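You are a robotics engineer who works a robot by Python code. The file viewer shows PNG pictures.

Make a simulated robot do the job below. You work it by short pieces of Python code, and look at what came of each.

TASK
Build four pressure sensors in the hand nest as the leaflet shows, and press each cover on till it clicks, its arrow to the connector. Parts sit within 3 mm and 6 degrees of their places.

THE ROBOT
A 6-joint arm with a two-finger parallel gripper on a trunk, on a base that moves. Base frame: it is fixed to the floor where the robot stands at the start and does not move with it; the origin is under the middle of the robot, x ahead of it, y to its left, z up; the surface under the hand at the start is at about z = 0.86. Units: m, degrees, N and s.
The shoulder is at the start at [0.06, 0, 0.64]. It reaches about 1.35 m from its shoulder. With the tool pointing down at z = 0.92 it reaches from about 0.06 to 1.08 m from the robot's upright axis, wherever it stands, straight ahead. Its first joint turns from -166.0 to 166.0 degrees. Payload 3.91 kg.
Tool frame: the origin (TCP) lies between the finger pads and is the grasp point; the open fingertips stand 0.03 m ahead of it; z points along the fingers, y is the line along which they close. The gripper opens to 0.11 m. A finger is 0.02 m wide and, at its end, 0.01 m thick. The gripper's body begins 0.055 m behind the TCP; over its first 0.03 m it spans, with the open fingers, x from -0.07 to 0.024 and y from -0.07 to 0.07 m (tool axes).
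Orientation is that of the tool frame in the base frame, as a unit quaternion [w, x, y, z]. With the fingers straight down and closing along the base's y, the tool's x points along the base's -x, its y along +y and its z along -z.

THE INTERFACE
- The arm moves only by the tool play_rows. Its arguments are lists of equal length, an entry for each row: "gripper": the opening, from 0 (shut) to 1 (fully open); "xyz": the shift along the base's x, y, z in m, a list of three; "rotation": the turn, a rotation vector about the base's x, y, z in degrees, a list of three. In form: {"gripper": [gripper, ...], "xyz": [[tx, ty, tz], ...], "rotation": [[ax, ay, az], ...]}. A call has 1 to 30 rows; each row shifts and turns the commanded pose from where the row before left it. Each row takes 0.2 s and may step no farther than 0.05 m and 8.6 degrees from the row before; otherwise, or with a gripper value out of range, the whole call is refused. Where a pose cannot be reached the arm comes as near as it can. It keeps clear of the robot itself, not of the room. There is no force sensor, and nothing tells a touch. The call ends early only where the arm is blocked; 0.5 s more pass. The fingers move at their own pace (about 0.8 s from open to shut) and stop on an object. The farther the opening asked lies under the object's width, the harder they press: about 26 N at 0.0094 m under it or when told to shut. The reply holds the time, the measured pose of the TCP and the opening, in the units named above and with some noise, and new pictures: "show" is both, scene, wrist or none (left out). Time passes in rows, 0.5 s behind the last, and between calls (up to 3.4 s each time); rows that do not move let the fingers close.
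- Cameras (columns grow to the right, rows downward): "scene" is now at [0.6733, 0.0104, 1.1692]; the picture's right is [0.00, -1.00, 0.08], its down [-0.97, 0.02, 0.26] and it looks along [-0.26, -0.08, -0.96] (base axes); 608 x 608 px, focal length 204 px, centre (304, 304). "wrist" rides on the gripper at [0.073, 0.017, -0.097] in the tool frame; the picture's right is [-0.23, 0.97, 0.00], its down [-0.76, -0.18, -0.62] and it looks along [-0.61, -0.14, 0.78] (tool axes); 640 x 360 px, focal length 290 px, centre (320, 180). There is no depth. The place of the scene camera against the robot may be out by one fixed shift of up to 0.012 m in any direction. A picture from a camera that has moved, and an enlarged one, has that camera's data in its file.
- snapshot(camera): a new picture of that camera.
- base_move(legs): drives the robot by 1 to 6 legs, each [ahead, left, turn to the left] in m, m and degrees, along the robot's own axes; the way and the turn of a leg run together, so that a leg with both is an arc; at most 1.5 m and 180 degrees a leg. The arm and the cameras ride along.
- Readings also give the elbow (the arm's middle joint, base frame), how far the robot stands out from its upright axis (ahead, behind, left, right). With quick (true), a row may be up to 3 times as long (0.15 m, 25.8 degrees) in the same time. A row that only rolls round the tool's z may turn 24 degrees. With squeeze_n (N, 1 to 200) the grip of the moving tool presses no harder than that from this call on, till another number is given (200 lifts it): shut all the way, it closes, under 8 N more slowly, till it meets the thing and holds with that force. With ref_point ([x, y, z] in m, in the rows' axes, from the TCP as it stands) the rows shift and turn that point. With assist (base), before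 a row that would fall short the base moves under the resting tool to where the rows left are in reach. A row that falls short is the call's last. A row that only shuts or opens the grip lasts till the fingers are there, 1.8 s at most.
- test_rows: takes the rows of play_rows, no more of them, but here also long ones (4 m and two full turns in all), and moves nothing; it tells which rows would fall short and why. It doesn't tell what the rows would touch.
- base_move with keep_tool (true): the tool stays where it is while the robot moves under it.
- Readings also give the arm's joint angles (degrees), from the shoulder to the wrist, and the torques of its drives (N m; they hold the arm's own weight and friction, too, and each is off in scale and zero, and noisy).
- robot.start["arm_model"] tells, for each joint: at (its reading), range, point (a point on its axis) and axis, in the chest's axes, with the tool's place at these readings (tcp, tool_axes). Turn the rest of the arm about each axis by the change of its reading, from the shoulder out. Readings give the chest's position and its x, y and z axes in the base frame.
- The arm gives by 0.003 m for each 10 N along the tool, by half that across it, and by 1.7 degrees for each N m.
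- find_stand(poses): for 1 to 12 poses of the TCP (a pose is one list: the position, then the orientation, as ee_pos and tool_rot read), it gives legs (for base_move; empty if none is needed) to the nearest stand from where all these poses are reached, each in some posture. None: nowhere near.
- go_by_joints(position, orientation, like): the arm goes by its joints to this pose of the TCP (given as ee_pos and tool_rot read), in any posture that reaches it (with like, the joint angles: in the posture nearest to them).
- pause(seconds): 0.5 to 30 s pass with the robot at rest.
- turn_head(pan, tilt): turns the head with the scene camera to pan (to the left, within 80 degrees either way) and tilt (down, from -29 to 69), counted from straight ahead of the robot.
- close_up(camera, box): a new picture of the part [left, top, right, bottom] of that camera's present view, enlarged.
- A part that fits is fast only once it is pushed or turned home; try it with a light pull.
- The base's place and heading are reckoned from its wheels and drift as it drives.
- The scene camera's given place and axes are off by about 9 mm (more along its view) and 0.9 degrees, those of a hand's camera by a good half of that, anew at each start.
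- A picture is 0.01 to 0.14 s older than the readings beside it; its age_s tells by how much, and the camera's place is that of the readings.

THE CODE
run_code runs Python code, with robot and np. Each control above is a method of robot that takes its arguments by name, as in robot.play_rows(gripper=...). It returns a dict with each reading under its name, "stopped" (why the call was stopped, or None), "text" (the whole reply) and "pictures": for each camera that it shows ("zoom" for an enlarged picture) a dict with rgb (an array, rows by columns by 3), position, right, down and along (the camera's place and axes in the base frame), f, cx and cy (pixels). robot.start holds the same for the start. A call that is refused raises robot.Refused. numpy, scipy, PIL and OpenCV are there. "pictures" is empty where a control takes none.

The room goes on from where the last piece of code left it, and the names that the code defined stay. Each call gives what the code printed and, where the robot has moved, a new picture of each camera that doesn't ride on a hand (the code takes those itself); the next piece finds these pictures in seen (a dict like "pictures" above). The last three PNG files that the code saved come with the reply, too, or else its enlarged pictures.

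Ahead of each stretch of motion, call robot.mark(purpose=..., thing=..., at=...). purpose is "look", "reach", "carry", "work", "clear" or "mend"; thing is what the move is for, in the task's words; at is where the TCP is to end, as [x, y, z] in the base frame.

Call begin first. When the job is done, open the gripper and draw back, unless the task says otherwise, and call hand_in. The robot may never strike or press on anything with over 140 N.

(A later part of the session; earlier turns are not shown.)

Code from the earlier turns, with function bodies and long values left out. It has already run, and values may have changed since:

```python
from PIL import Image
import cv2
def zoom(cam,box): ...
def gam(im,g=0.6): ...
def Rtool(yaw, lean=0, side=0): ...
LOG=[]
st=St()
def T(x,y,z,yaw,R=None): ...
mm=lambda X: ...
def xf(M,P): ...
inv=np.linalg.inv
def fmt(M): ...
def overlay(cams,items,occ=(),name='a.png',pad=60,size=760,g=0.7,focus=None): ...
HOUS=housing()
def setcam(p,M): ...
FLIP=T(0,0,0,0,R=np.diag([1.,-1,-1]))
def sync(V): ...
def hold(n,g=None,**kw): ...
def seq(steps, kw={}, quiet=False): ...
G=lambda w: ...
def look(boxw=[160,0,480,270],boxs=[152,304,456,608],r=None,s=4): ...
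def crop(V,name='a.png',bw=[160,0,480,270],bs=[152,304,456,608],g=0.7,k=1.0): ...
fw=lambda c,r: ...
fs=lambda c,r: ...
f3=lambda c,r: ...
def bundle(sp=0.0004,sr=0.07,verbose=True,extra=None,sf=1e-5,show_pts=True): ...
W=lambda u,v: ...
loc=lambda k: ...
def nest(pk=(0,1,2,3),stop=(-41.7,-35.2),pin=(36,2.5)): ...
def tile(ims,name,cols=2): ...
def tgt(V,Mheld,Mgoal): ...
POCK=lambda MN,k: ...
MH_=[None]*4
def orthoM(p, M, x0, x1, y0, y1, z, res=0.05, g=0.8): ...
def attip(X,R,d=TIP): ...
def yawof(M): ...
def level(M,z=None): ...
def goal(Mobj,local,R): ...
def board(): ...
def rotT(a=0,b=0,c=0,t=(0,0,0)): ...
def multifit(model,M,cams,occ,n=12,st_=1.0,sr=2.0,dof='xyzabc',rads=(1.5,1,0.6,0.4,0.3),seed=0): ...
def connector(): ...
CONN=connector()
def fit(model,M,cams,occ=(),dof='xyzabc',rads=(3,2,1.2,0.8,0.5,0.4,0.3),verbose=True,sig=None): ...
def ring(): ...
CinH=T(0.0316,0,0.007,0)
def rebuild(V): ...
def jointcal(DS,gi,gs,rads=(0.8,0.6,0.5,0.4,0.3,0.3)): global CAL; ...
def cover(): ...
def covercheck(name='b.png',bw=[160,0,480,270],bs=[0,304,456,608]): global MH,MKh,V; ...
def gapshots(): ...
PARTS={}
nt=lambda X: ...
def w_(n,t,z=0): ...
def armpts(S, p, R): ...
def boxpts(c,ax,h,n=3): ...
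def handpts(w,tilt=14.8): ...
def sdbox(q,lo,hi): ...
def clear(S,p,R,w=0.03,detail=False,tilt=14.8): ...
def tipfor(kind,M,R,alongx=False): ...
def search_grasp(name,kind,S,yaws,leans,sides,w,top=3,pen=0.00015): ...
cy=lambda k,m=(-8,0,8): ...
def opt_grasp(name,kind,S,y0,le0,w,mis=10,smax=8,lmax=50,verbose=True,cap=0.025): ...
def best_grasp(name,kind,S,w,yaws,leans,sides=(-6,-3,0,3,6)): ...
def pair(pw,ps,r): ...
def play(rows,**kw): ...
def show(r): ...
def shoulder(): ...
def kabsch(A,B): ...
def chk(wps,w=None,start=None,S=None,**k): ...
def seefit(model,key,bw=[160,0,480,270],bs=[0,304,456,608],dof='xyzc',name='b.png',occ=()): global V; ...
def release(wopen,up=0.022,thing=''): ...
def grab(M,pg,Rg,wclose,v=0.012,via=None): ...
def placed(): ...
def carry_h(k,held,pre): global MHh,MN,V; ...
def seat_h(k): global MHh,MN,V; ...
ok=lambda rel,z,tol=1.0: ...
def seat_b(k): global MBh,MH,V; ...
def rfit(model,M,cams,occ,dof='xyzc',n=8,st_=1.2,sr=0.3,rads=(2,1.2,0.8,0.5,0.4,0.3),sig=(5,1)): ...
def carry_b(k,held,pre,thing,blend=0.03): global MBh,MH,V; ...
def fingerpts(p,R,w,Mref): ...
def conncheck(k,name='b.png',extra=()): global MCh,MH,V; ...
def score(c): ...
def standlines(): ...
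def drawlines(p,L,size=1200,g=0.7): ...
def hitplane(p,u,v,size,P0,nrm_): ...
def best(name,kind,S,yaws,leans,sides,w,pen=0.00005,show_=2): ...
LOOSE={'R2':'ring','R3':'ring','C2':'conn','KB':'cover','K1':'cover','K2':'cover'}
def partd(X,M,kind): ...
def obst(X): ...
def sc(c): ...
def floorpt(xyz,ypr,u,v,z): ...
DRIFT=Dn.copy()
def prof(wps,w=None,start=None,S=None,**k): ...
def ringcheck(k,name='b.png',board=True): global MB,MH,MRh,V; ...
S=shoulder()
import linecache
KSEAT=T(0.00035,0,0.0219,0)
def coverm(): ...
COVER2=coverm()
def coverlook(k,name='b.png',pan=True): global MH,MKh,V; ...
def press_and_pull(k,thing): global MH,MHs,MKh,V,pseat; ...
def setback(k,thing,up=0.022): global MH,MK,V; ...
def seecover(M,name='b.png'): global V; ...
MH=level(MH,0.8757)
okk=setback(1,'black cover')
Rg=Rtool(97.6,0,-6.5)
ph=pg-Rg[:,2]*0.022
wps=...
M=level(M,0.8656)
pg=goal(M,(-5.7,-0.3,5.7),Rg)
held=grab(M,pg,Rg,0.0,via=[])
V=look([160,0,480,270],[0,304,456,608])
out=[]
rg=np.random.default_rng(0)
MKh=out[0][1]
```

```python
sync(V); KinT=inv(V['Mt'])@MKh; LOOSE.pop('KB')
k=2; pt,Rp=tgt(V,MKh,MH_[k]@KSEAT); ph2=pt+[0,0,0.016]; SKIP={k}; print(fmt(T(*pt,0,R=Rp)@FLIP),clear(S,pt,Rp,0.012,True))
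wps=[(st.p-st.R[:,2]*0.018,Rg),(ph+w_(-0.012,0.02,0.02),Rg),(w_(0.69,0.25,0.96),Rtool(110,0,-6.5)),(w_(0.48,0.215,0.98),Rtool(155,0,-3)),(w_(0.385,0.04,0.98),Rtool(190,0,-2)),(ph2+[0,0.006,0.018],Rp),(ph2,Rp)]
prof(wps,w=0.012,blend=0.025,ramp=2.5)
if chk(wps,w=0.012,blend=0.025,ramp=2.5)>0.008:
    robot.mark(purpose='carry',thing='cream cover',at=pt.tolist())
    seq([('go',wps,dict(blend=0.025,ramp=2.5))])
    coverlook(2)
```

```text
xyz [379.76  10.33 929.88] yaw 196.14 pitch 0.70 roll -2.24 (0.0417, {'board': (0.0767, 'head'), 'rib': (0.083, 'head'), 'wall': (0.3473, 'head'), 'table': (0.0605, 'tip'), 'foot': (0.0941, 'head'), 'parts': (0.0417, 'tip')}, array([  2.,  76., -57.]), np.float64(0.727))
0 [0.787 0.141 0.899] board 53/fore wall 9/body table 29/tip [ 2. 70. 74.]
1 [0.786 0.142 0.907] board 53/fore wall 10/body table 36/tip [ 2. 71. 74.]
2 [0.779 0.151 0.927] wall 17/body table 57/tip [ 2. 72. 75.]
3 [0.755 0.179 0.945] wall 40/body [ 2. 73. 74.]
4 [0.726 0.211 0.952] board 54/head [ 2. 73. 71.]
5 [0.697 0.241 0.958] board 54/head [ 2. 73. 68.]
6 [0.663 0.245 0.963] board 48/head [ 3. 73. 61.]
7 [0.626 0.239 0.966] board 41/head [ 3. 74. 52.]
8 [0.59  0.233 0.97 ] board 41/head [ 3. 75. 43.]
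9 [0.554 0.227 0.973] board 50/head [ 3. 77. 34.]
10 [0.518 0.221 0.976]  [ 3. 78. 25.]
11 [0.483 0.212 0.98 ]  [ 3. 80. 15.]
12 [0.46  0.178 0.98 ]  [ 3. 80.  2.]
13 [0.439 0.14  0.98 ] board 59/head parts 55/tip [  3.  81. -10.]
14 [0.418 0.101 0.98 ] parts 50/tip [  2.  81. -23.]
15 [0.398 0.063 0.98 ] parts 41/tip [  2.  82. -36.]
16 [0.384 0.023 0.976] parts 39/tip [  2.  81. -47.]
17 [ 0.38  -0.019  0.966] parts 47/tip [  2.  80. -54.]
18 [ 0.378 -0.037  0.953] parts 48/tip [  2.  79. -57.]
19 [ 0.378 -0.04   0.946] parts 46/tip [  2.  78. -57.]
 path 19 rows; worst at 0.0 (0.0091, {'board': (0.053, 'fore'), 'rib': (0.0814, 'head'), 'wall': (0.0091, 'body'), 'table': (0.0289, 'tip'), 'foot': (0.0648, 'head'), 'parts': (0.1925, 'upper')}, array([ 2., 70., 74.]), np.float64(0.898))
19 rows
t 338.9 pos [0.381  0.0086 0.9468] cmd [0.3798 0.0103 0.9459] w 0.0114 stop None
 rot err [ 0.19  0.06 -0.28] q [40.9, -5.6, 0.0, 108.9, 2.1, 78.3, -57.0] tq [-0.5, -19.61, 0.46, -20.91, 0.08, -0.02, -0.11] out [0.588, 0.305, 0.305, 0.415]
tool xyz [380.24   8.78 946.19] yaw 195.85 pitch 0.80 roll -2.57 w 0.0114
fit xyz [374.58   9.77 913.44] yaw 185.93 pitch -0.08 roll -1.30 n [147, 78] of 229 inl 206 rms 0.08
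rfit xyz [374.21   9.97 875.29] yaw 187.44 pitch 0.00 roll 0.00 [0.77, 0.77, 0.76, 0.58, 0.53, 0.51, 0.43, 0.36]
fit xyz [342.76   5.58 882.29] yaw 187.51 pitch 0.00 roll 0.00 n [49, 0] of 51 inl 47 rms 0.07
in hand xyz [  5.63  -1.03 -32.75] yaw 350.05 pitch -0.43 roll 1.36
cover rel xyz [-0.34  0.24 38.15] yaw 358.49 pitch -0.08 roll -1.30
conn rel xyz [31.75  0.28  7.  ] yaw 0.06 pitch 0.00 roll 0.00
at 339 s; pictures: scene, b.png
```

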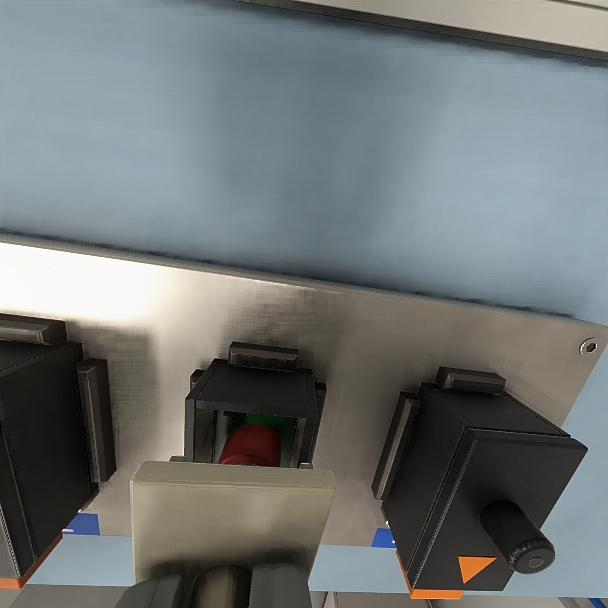

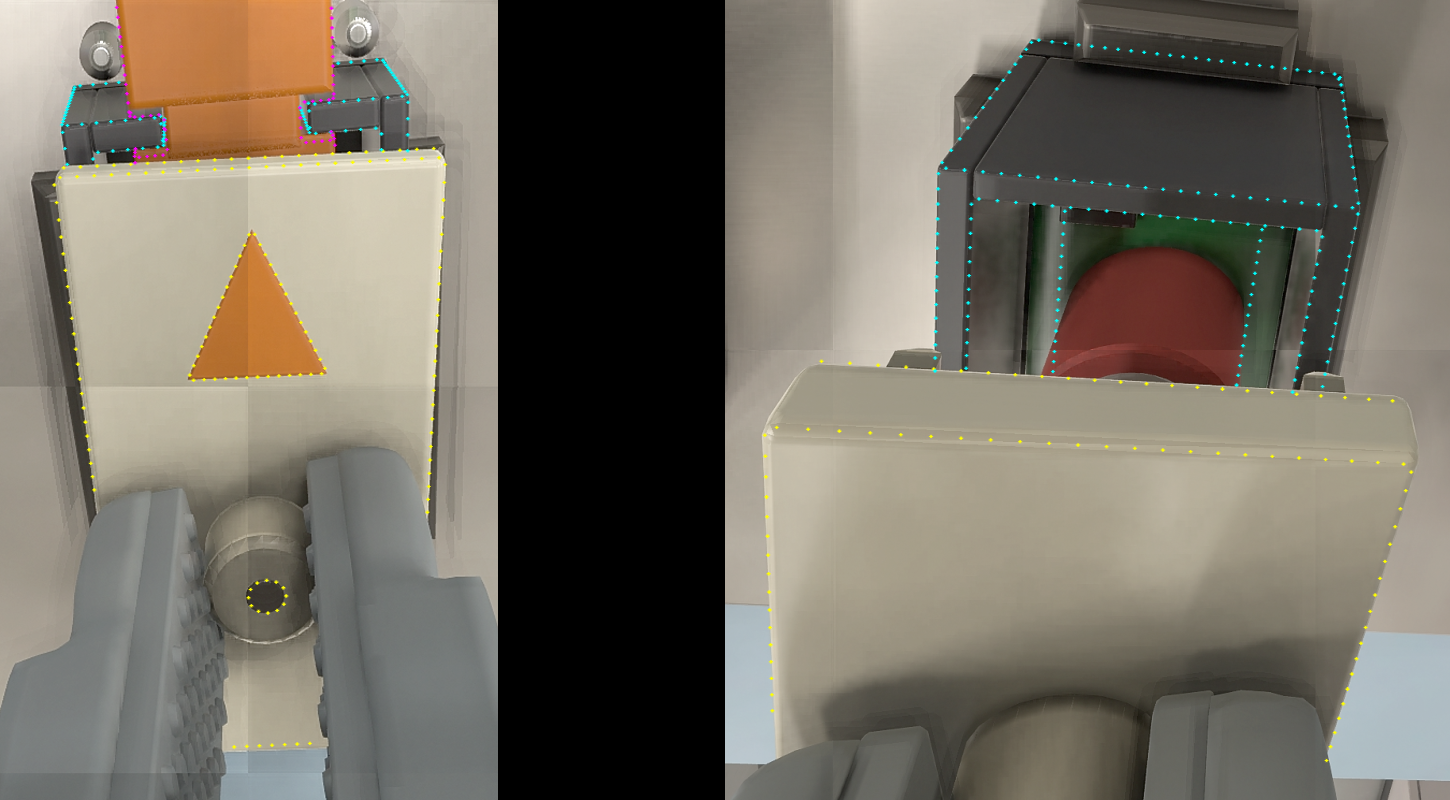

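```python
MKh=multifit(COVER2,MKh,V['cams'],[V['hand']],n=10,st_=0.3,sr=0.8,rads=(0.8,0.6,0.4,0.3))
print('in hand',fmt(inv(V['Mt']@FLIP)@MKh)); print('rel',fmt(inv(MH)@MKh))
MH_[2]=MH; KinT=inv(V['Mt'])@MKh
pt,Rp=tgt(V,MKh,MH@KSEAT@T(0.0001,0,0,0)); sync(V)
robot.mark(purpose='carry',thing='cream cover',at=pt.tolist())
seq([('go',[(pt+[0,0,0.0075],Rp)],dict(v=0.006,ramp=1,w=3)),('go',[(pt+[0,0,-0.0003],Rp)],dict(v=0.003,ramp=1))])
coverlook(2)
```

```text
0.93 xyz [374.53   9.73 913.46] yaw 185.75 pitch -0.33 roll -2.18
  0.92 xyz [374.54   9.74 913.44] yaw 185.75 pitch -0.28 roll -2.16
  0.92 xyz [374.53   9.73 913.45] yaw 185.75 pitch -0.32 roll -2.16
in hand xyz [  5.69  -1.01 -32.74] yaw 349.85 pitch -0.66 roll 0.49
rel xyz [-0.29  0.27 38.17] yaw 358.31 pitch -0.33 roll -2.18
7 rows
t 340.4 pos [0.3805 0.0107 0.9321] cmd [0.3792 0.0103 0.9297] w 0.0114 stop None
 rot err [-0.06  0.32 -0.09] q [40.2, -6.1, 0.0, 110.9, 0.7, 75.1, -57.8] tq [-2.16, -16.44, 0.08, -19.29, 0.39, -0.09, -0.05] out [0.586, 0.305, 0.305, 0.405]
tool xyz [379.83  11.07 931.49] yaw 197.57 pitch 0.53 roll -0.48 w 0.0114
fit xyz [374.29  10.67 898.72] yaw 187.43 pitch -0.32 roll -0.08 n [146, 70] of 229 inl 206 rms 0.06
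rfit xyz [374.82  10.41 877.21] yaw 187.36 pitch 0.00 roll 0.00 [0.75, 0.69, 0.69, 0.69, 0.68, 0.68, 0.5, 0.48]
fit xyz [343.49   6.26 884.21] yaw 187.32 pitch 0.00 roll 0.00 n [20, 0] of 29 inl 16 rms 0.05
in hand xyz [  5.7   -1.02 -32.72] yaw 349.85 pitch -0.76 roll 0.49
cover rel xyz [ 0.49 -0.32 21.52] yaw 0.07 pitch -0.32 roll -0.08
conn rel xyz [31.6   0.11  7.  ] yaw 359.95 pitch 0.00 roll 0.00
at 340 s; pictures: scene, b.png
```

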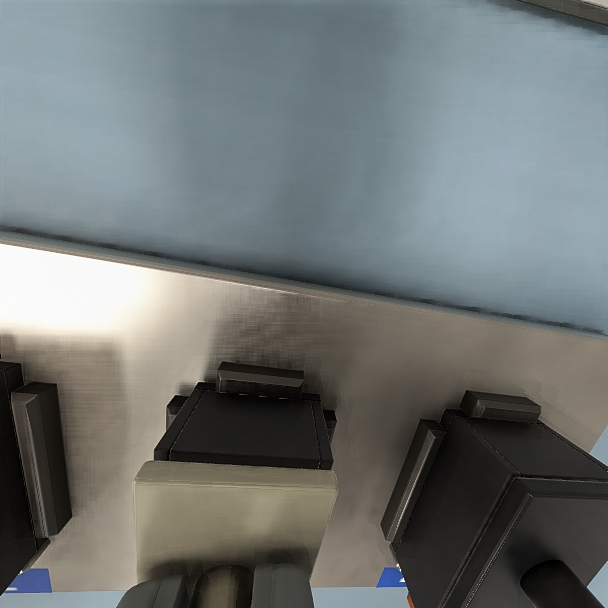

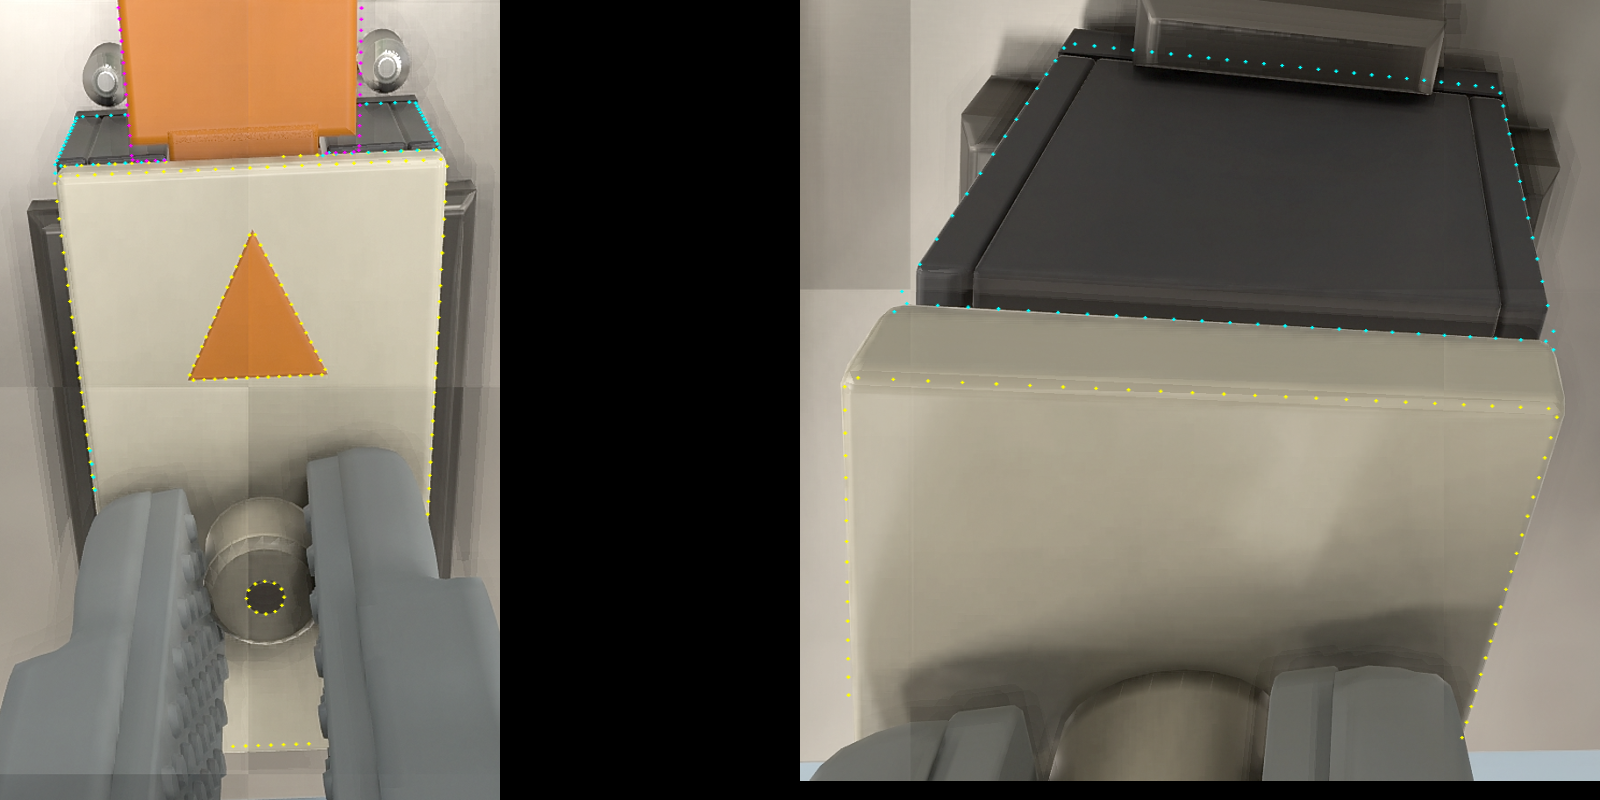

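```python
print(LOG[-1]['joint torques'],LOG[-2]['joint torques'])
for z_ in (0.8750,0.8755):
    F=fit(HOUS,level(MH_[2],z_),V['cams'],[V['hand'],(COVER2,MKh),(CONN,MH_[2]@CinH)],dof='xyzc',sig=(0.5,0.3),rads=(0.6,0.4,0.3)); print('cover rel',fmt(inv(F)@MKh))
MH=F
overlay(V['cams'],[(COVER2,MKh),(HOUS,MH),(CONN,MH@CinH)],[V['hand']],name='b.png',pad=50,size=800)
a=zoom('scene',[125,410,226,511]); b=zoom('scene',[255,420,356,521]); c=zoom('wrist',[260,0,420,90])
tile([cv2.resize(gam(x['rgb'],0.55),(540,int(540*x['rgb'].shape[0]/x['rgb'].shape[1]))) for x in (a,b,c)],'a.png',cols=3)
```

```text
[-2.16, -16.44, 0.08, -19.29, 0.39, -0.09, -0.05] [-0.5, -19.61, 0.46, -20.91, 0.08, -0.02, -0.11]
fit xyz [374.59  10.38 875.11] yaw 187.47 pitch 0.00 roll 0.00 n [50, 53] of 128 inl 88 rms 0.11
cover rel xyz [ 0.26 -0.33 23.61] yaw 359.96 pitch -0.32 roll -0.08
fit xyz [374.39  10.13 876.04] yaw 187.42 pitch 0.00 roll 0.00 n [38, 46] of 125 inl 70 rms 0.06
cover rel xyz [ 0.03 -0.55 22.68] yaw 0.01 pitch -0.32 roll -0.08
at 340 s; pictures: b.png, a.png
```

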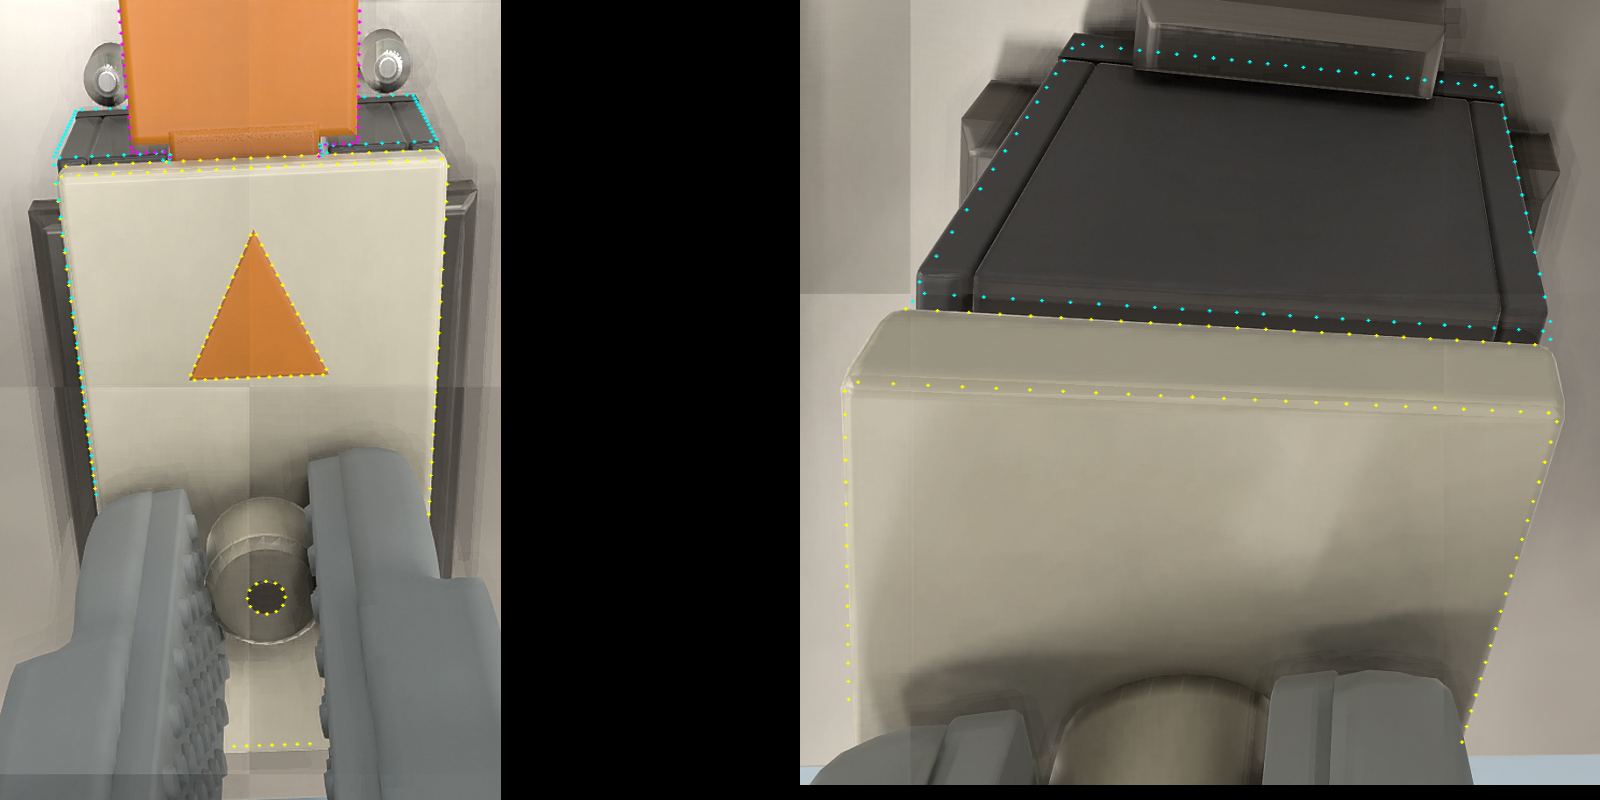

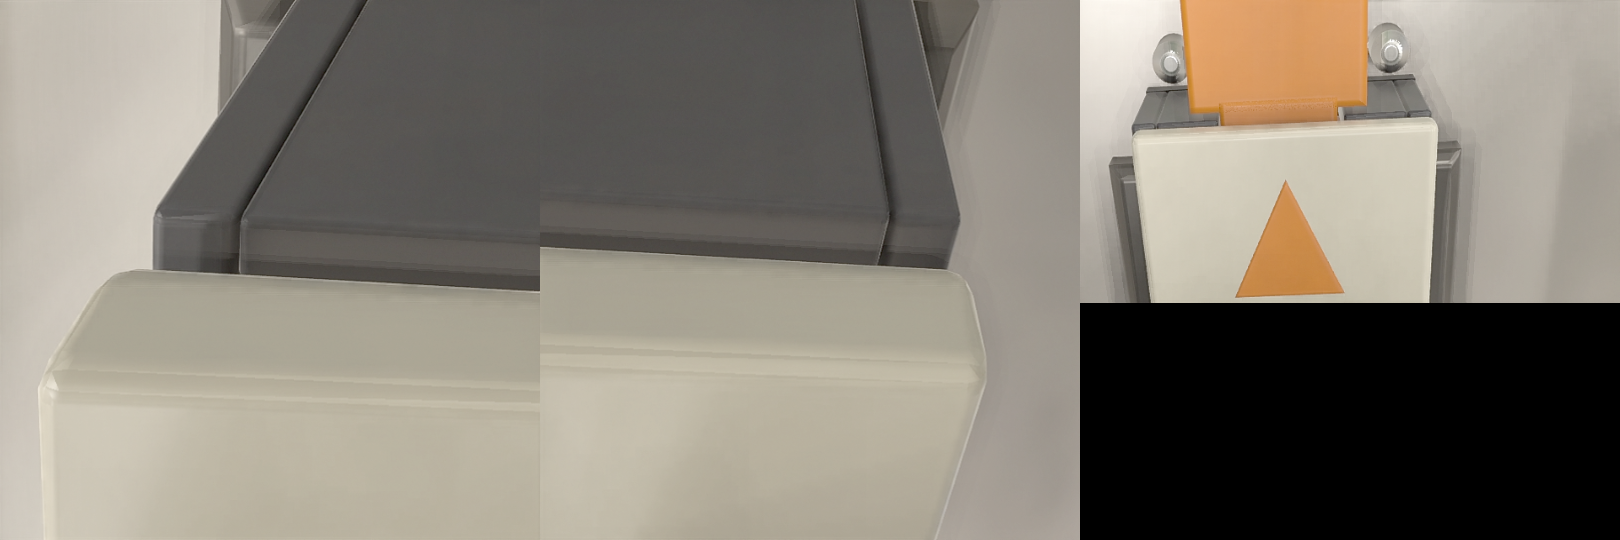

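```python
for i,l in enumerate(LOG):
    if abs(l['width']-0.0116)<0.0006 and l['time_s']<130: print(i,l['time_s'],l['ee_pos'],l['width'],l['joint torques'][:4])
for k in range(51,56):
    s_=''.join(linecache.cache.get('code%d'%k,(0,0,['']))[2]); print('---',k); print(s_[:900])
R_=[robot.snapshot(camera='wrist') for i in range(8)]
print([k for k in R_[0] if k!='pictures'])
if 'joint torques' in R_[0]: print(np.mean([r['joint torques'] for r in R_],0).round(2),xf(DRIFT,np.mean([r['ee_pos'] for r in R_],0)),st.p)
```

```text
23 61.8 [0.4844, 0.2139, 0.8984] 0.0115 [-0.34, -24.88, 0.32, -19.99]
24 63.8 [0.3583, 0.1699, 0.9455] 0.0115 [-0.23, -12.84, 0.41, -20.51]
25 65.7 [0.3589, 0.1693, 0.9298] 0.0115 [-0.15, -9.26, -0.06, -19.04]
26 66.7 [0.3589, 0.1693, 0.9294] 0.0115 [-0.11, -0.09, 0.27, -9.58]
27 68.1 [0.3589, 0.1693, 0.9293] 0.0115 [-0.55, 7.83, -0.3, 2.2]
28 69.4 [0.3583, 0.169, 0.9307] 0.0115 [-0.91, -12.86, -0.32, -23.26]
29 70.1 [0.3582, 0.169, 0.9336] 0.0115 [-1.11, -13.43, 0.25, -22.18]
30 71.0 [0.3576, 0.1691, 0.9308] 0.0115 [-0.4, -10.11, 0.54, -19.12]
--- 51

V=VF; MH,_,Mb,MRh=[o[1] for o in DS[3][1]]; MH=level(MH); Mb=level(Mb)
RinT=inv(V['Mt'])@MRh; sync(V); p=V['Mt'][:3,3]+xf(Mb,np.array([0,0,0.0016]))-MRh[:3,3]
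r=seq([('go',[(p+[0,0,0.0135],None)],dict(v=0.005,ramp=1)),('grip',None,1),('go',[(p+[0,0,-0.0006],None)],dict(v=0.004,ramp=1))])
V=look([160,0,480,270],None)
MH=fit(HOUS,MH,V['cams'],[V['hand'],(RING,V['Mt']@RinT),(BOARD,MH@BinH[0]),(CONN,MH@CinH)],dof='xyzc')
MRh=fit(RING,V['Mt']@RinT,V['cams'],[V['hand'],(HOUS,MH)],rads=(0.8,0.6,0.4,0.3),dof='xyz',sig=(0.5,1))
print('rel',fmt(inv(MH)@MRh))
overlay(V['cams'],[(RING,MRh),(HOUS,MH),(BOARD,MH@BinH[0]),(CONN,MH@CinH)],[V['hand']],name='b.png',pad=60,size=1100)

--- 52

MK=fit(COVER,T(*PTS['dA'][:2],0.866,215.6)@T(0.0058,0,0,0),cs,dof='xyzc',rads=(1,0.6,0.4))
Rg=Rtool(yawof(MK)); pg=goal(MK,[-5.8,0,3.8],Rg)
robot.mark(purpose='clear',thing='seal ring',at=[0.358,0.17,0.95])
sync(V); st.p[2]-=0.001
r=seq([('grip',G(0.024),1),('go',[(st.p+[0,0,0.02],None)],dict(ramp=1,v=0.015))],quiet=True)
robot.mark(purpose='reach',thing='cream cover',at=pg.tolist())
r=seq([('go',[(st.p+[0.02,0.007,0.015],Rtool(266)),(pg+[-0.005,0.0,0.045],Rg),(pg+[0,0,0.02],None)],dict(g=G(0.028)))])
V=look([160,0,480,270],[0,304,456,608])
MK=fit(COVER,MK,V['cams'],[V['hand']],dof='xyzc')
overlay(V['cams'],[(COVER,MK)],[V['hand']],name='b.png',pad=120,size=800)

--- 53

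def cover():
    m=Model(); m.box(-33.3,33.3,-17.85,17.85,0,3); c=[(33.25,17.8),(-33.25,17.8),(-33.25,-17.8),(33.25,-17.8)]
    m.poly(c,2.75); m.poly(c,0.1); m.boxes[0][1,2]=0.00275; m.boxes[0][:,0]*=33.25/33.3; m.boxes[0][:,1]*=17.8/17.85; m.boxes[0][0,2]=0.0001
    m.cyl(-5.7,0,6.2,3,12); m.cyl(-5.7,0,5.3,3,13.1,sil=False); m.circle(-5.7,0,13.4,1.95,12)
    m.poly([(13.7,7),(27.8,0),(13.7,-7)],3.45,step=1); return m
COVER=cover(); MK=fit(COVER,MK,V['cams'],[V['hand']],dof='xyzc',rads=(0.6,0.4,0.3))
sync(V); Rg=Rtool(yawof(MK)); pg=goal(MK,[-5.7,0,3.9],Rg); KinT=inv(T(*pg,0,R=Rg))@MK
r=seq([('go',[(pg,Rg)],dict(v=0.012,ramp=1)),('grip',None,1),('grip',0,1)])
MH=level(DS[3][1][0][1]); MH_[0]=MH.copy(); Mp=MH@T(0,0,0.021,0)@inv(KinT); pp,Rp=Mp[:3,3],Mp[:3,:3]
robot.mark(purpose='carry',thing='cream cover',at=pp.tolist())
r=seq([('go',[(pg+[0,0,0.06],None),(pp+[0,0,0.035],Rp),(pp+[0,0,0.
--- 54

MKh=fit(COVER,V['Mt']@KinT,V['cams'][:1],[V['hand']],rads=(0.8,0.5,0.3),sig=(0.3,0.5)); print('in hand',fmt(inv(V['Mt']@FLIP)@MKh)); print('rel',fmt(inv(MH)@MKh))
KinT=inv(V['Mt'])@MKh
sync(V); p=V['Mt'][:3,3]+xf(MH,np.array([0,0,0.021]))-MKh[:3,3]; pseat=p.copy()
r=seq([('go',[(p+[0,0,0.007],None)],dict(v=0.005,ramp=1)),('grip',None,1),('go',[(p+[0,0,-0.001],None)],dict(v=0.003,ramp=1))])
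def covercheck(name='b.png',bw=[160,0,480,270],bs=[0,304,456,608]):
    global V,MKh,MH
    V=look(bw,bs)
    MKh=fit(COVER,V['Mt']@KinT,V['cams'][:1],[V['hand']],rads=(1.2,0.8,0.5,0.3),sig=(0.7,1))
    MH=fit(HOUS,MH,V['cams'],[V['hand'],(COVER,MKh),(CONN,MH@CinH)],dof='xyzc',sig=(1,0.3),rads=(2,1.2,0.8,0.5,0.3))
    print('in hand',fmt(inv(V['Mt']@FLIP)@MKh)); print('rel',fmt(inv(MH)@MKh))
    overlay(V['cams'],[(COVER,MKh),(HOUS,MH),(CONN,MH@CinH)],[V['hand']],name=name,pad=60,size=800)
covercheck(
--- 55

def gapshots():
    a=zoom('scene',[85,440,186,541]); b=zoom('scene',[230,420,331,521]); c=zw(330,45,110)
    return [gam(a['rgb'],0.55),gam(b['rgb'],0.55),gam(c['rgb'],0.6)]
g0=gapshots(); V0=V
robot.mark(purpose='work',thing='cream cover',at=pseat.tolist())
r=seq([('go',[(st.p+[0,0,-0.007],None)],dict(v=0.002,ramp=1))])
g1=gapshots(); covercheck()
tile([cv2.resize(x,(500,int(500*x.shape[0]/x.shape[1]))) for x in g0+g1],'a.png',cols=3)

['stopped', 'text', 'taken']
at 340 s; pictures: none, as the robot has not moved
```

```python
d=MH[:3,:3]@np.array([0.0003,0.0003,0]); p_before=st.p.copy()
robot.mark(purpose='work',thing='cream cover',at=st.p.tolist())
r=seq([('go',[(st.p+d+[0,0,-0.0035],None)],dict(v=0.0015,ramp=1))])
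V=look([160,0,480,270],[0,304,456,608])
MKh=fit(COVER2,V['Mt']@KinT,V['cams'],[V['hand']],rads=(0.8,0.6,0.4,0.3),sig=(0.7,0.7)); print('in hand',fmt(inv(V['Mt']@FLIP)@MKh))
F=fit(HOUS,level(MKh@inv(KSEAT)),V['cams'],[V['hand'],(COVER2,MKh),(CONN,MH_[2]@CinH)],dof='xyzc',sig=(0.5,0.3),rads=(0.6,0.4,0.3)); print('cover rel',fmt(inv(F)@MKh))
overlay(V['cams'],[(COVER2,MKh),(HOUS,F)],[V['hand']],name='b.png',pad=50,size=800)
a=zoom('scene',[125,410,226,511]); b=zoom('scene',[255,420,356,521]); c=zoom('wrist',[260,0,420,90])
tile([cv2.resize(gam(x['rgb'],0.55),(540,int(540*x['rgb'].shape[0]/x['rgb'].shape[1]))) for x in (a,b,c)],'a.png',cols=3)
```

```text
4 rows
t 341.5 pos [0.3792 0.01   0.9303] cmd [0.3789 0.01   0.9262] w 0.0114 stop None
 rot err [-0.18  0.31  0.14] q [40.2, -6.1, 0.0, 111.0, 0.6, 75.0, -57.8] tq [-1.25, -11.58, 0.4, -13.81, 0.45, -0.25, -0.01] out [0.586, 0.305, 0.305, 0.405]
tool xyz [379.4   10.28 930.35] yaw 197.67 pitch 0.52 roll -0.39 w 0.0114
fit xyz [373.83   9.8  897.49] yaw 187.36 pitch -0.91 roll 0.14 n [146, 77] of 229 inl 212 rms 0.08
in hand xyz [  5.75  -1.01 -32.82] yaw 349.68 pitch -1.36 roll 0.62
fit xyz [374.29   9.81 875.58] yaw 187.35 pitch 0.00 roll 0.00 n [34, 55] of 110 inl 82 rms 0.09
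cover rel xyz [ 0.46 -0.05 21.91] yaw 0.01 pitch -0.91 roll 0.14
at 342 s; pictures: scene, b.png, a.png
```

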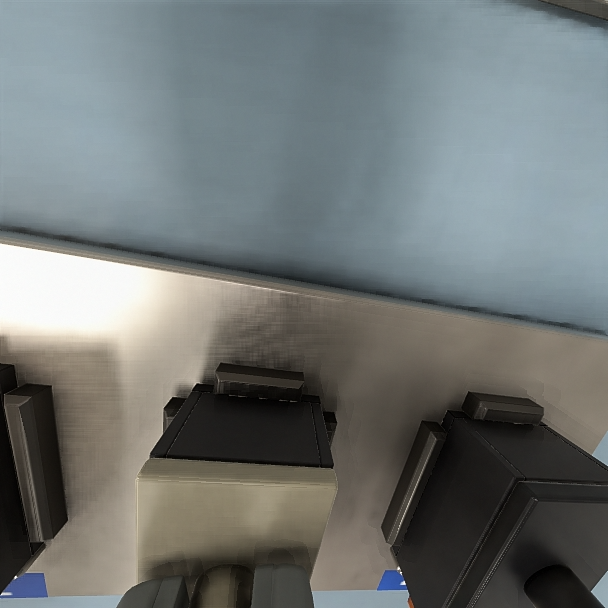

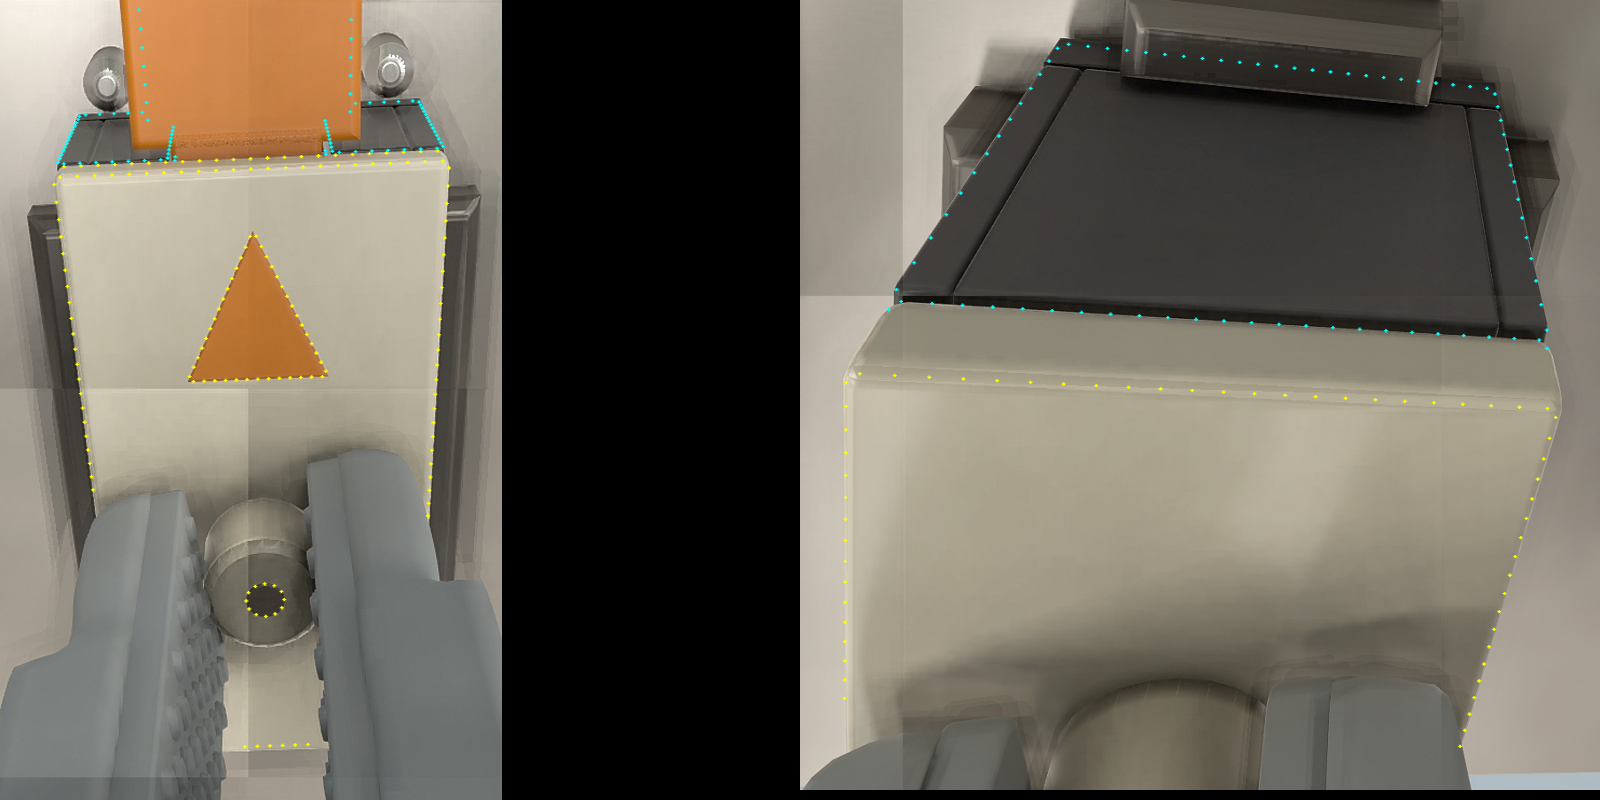

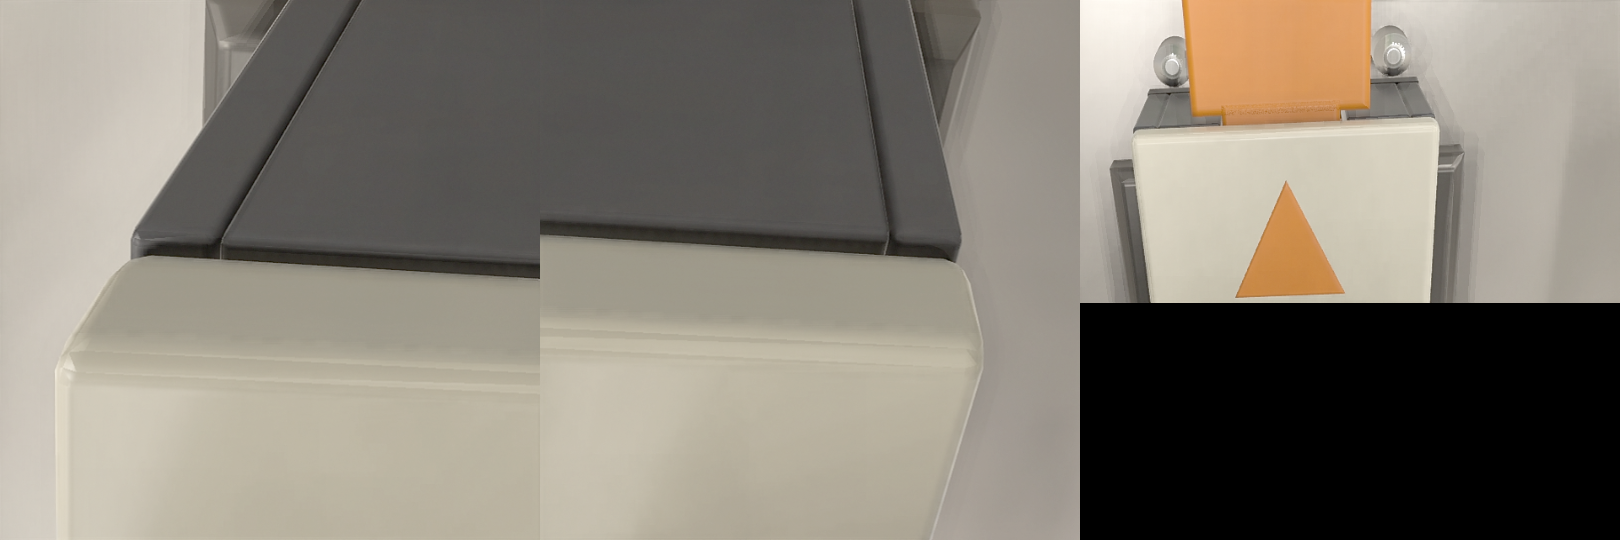

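```python
MH=F; MHs=MH.copy(); pseat=p_before+d
robot.mark(purpose='work',thing='cream cover',at=pseat.tolist())
r=seq([('go',[(pseat+[0,0,-0.015],None)],dict(v=0.0025,ramp=1))])
if not r['stopped']:
    r=seq([('go',[(pseat+[0,0,0.0048],None)],dict(v=0.005,ramp=1))])
    V=look([160,0,480,270],[0,304,456,608])
    MKh=fit(COVER2,V['Mt']@KinT,V['cams'],[V['hand']],rads=(1.0,0.6,0.4,0.3),sig=(0.7,0.7))
    for nm,M0_ in (('hanging',MKh@inv(KSEAT)),('left',MHs)):
        F=fit(HOUS,M0_,V['cams'],[V['hand'],(COVER2,MKh),(CONN,M0_@CinH)],dof='xyz',sig=(0.7,0.3),rads=(1,0.6,0.4,0.3),verbose=False); print(nm,'score %.2f'%fit.score,'housing rose',mm(F[:3,3]-MHs[:3,3]),'cover rel',fmt(inv(F)@MKh))
        if nm=='hanging': MH=F
    overlay(V['cams'],[(COVER2,MKh),(HOUS,MH)],[V['hand']],name='b.png',pad=90,size=800)
```

```text
6 rows
t 342.9 pos [0.3789 0.0102 0.9298] cmd [0.3789 0.01   0.9147] w 0.0115 stop None
 rot err [-0.39  0.16  0.02] q [40.1, -6.0, 0.0, 111.2, 0.3, 74.6, -57.6] tq [-0.15, -1.49, 0.4, 0.79, 0.07, 0.32, -0.06] out [0.586, 0.305, 0.305, 0.404]
5 rows
t 344.4 pos [0.38   0.0106 0.9358] cmd [0.3789 0.01   0.9345] w 0.0114 stop None
 rot err [-0.16  0.19  0.02] q [40.2, -6.1, 0.0, 110.7, 0.6, 75.4, -57.7] tq [0.11, -19.29, 0.27, -20.94, 0.0, -0.04, -0.12] out [0.587, 0.305, 0.305, 0.405]
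tool xyz [380.09  10.72 934.45] yaw 197.61 pitch 0.53 roll -0.42 w 0.0114
fit xyz [374.43  10.25 903.04] yaw 187.35 pitch -0.59 roll -0.08 n [145, 75] of 226 inl 211 rms 0.08
hanging score 0.83 housing rose [0.65 0.5  6.26] cover rel xyz [ 0.73 -0.03 21.19] yaw 0.00 pitch 0.00 roll -0.00
left score 0.39 housing rose [ 0.9   0.5  -0.58] cover rel xyz [ 0.77 -0.04 28.04] yaw 359.99 pitch -0.59 roll -0.08
at 344 s; pictures: scene, b.png
```

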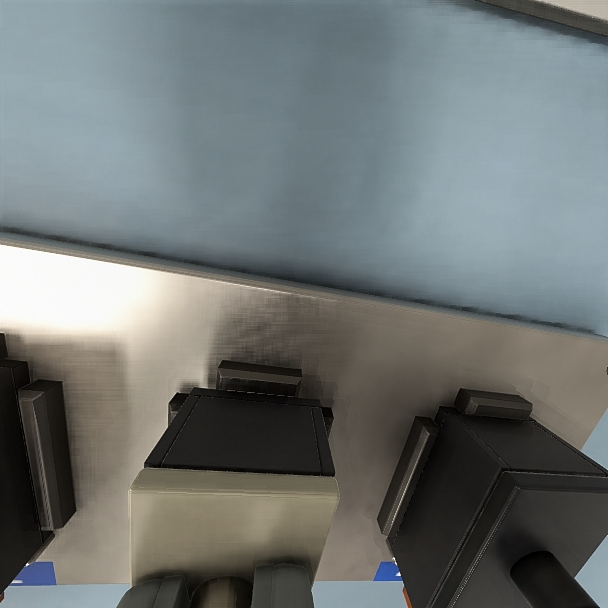

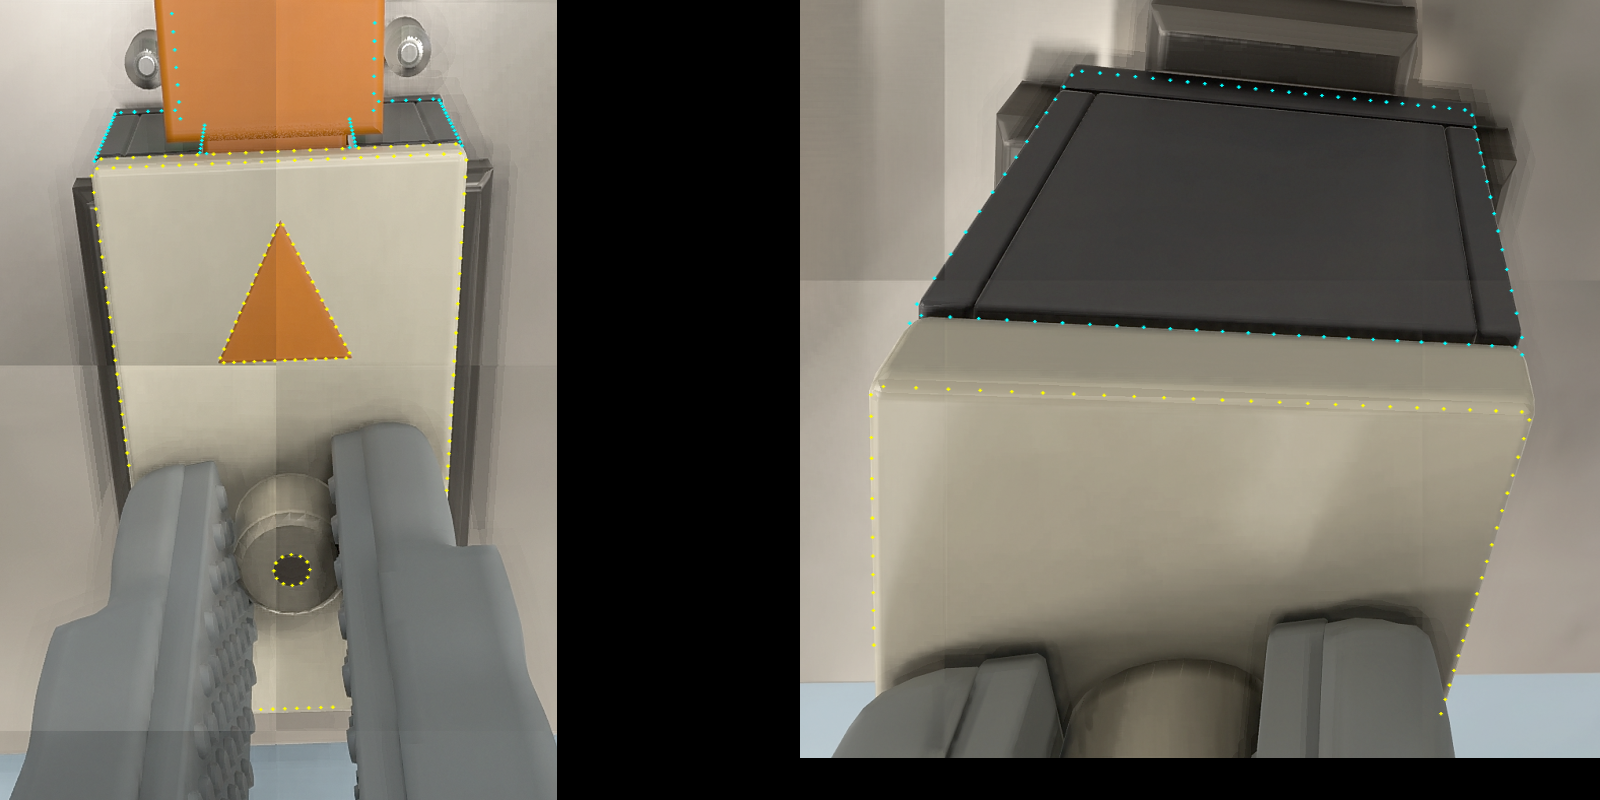

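```python
robot.mark(purpose='carry',thing='cream cover',at=pseat.tolist())
seq([('go',[(pseat+[0,0,-0.0015],None)],dict(v=0.003,ramp=1))])
pe=w_(0.32,-0.01,1.04)
robot.mark(purpose='clear',thing='cream cover',at=pe.tolist())
wps=[(st.p+[0,0,0.03],None),(pe,Rtool(187.6))]
seq([('grip',G(0.026),1),('go',wps,dict(blend=0.02,g=1.0,gspan=(0.45,1)))])
V=look([0,0,640,270],[0,228,608,532])
Image.fromarray(cv2.resize(gam(V['cams'][1]['rgb'][228*4:532*4],0.8),None,fx=0.66,fy=0.66,interpolation=cv2.INTER_AREA)).save('a.png')
Image.fromarray(cv2.resize(gam(V['cams'][0]['rgb'][:270*4],0.8),None,fx=0.62,fy=0.62,interpolation=cv2.INTER_AREA)).save('b.png')
```

```text
4 rows
t 345.3 pos [0.3795 0.0107 0.9303] cmd [0.3789 0.01   0.9282] w 0.0114 stop None
 rot err [-0.2   0.42  0.02] q [40.2, -6.0, 0.0, 111.0, 0.5, 75.0, -57.8] tq [-1.92, -18.34, -0.06, -19.93, 0.39, -0.35, 0.05] out [0.587, 0.305, 0.305, 0.406]
7 rows
t 347.4 pos [0.3192 0.0331 1.0401] cmd [0.3185 0.0324 1.04  ] w 0.1102 stop None
 rot err [-0.25  0.33  0.32] q [42.4, -12.7, 0.0, 105.6, -0.3, 87.2, -50.0] tq [-0.61, -11.65, 0.18, -21.59, 0.07, 0.08, 0.03] out [0.526, 0.305, 0.305, 0.385]
tool xyz [ 319.51   33.69 1040.1 ] yaw 187.87 pitch -0.25 roll 0.02 w 0.1102
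at 347 s; pictures: scene, a.png, b.png
```

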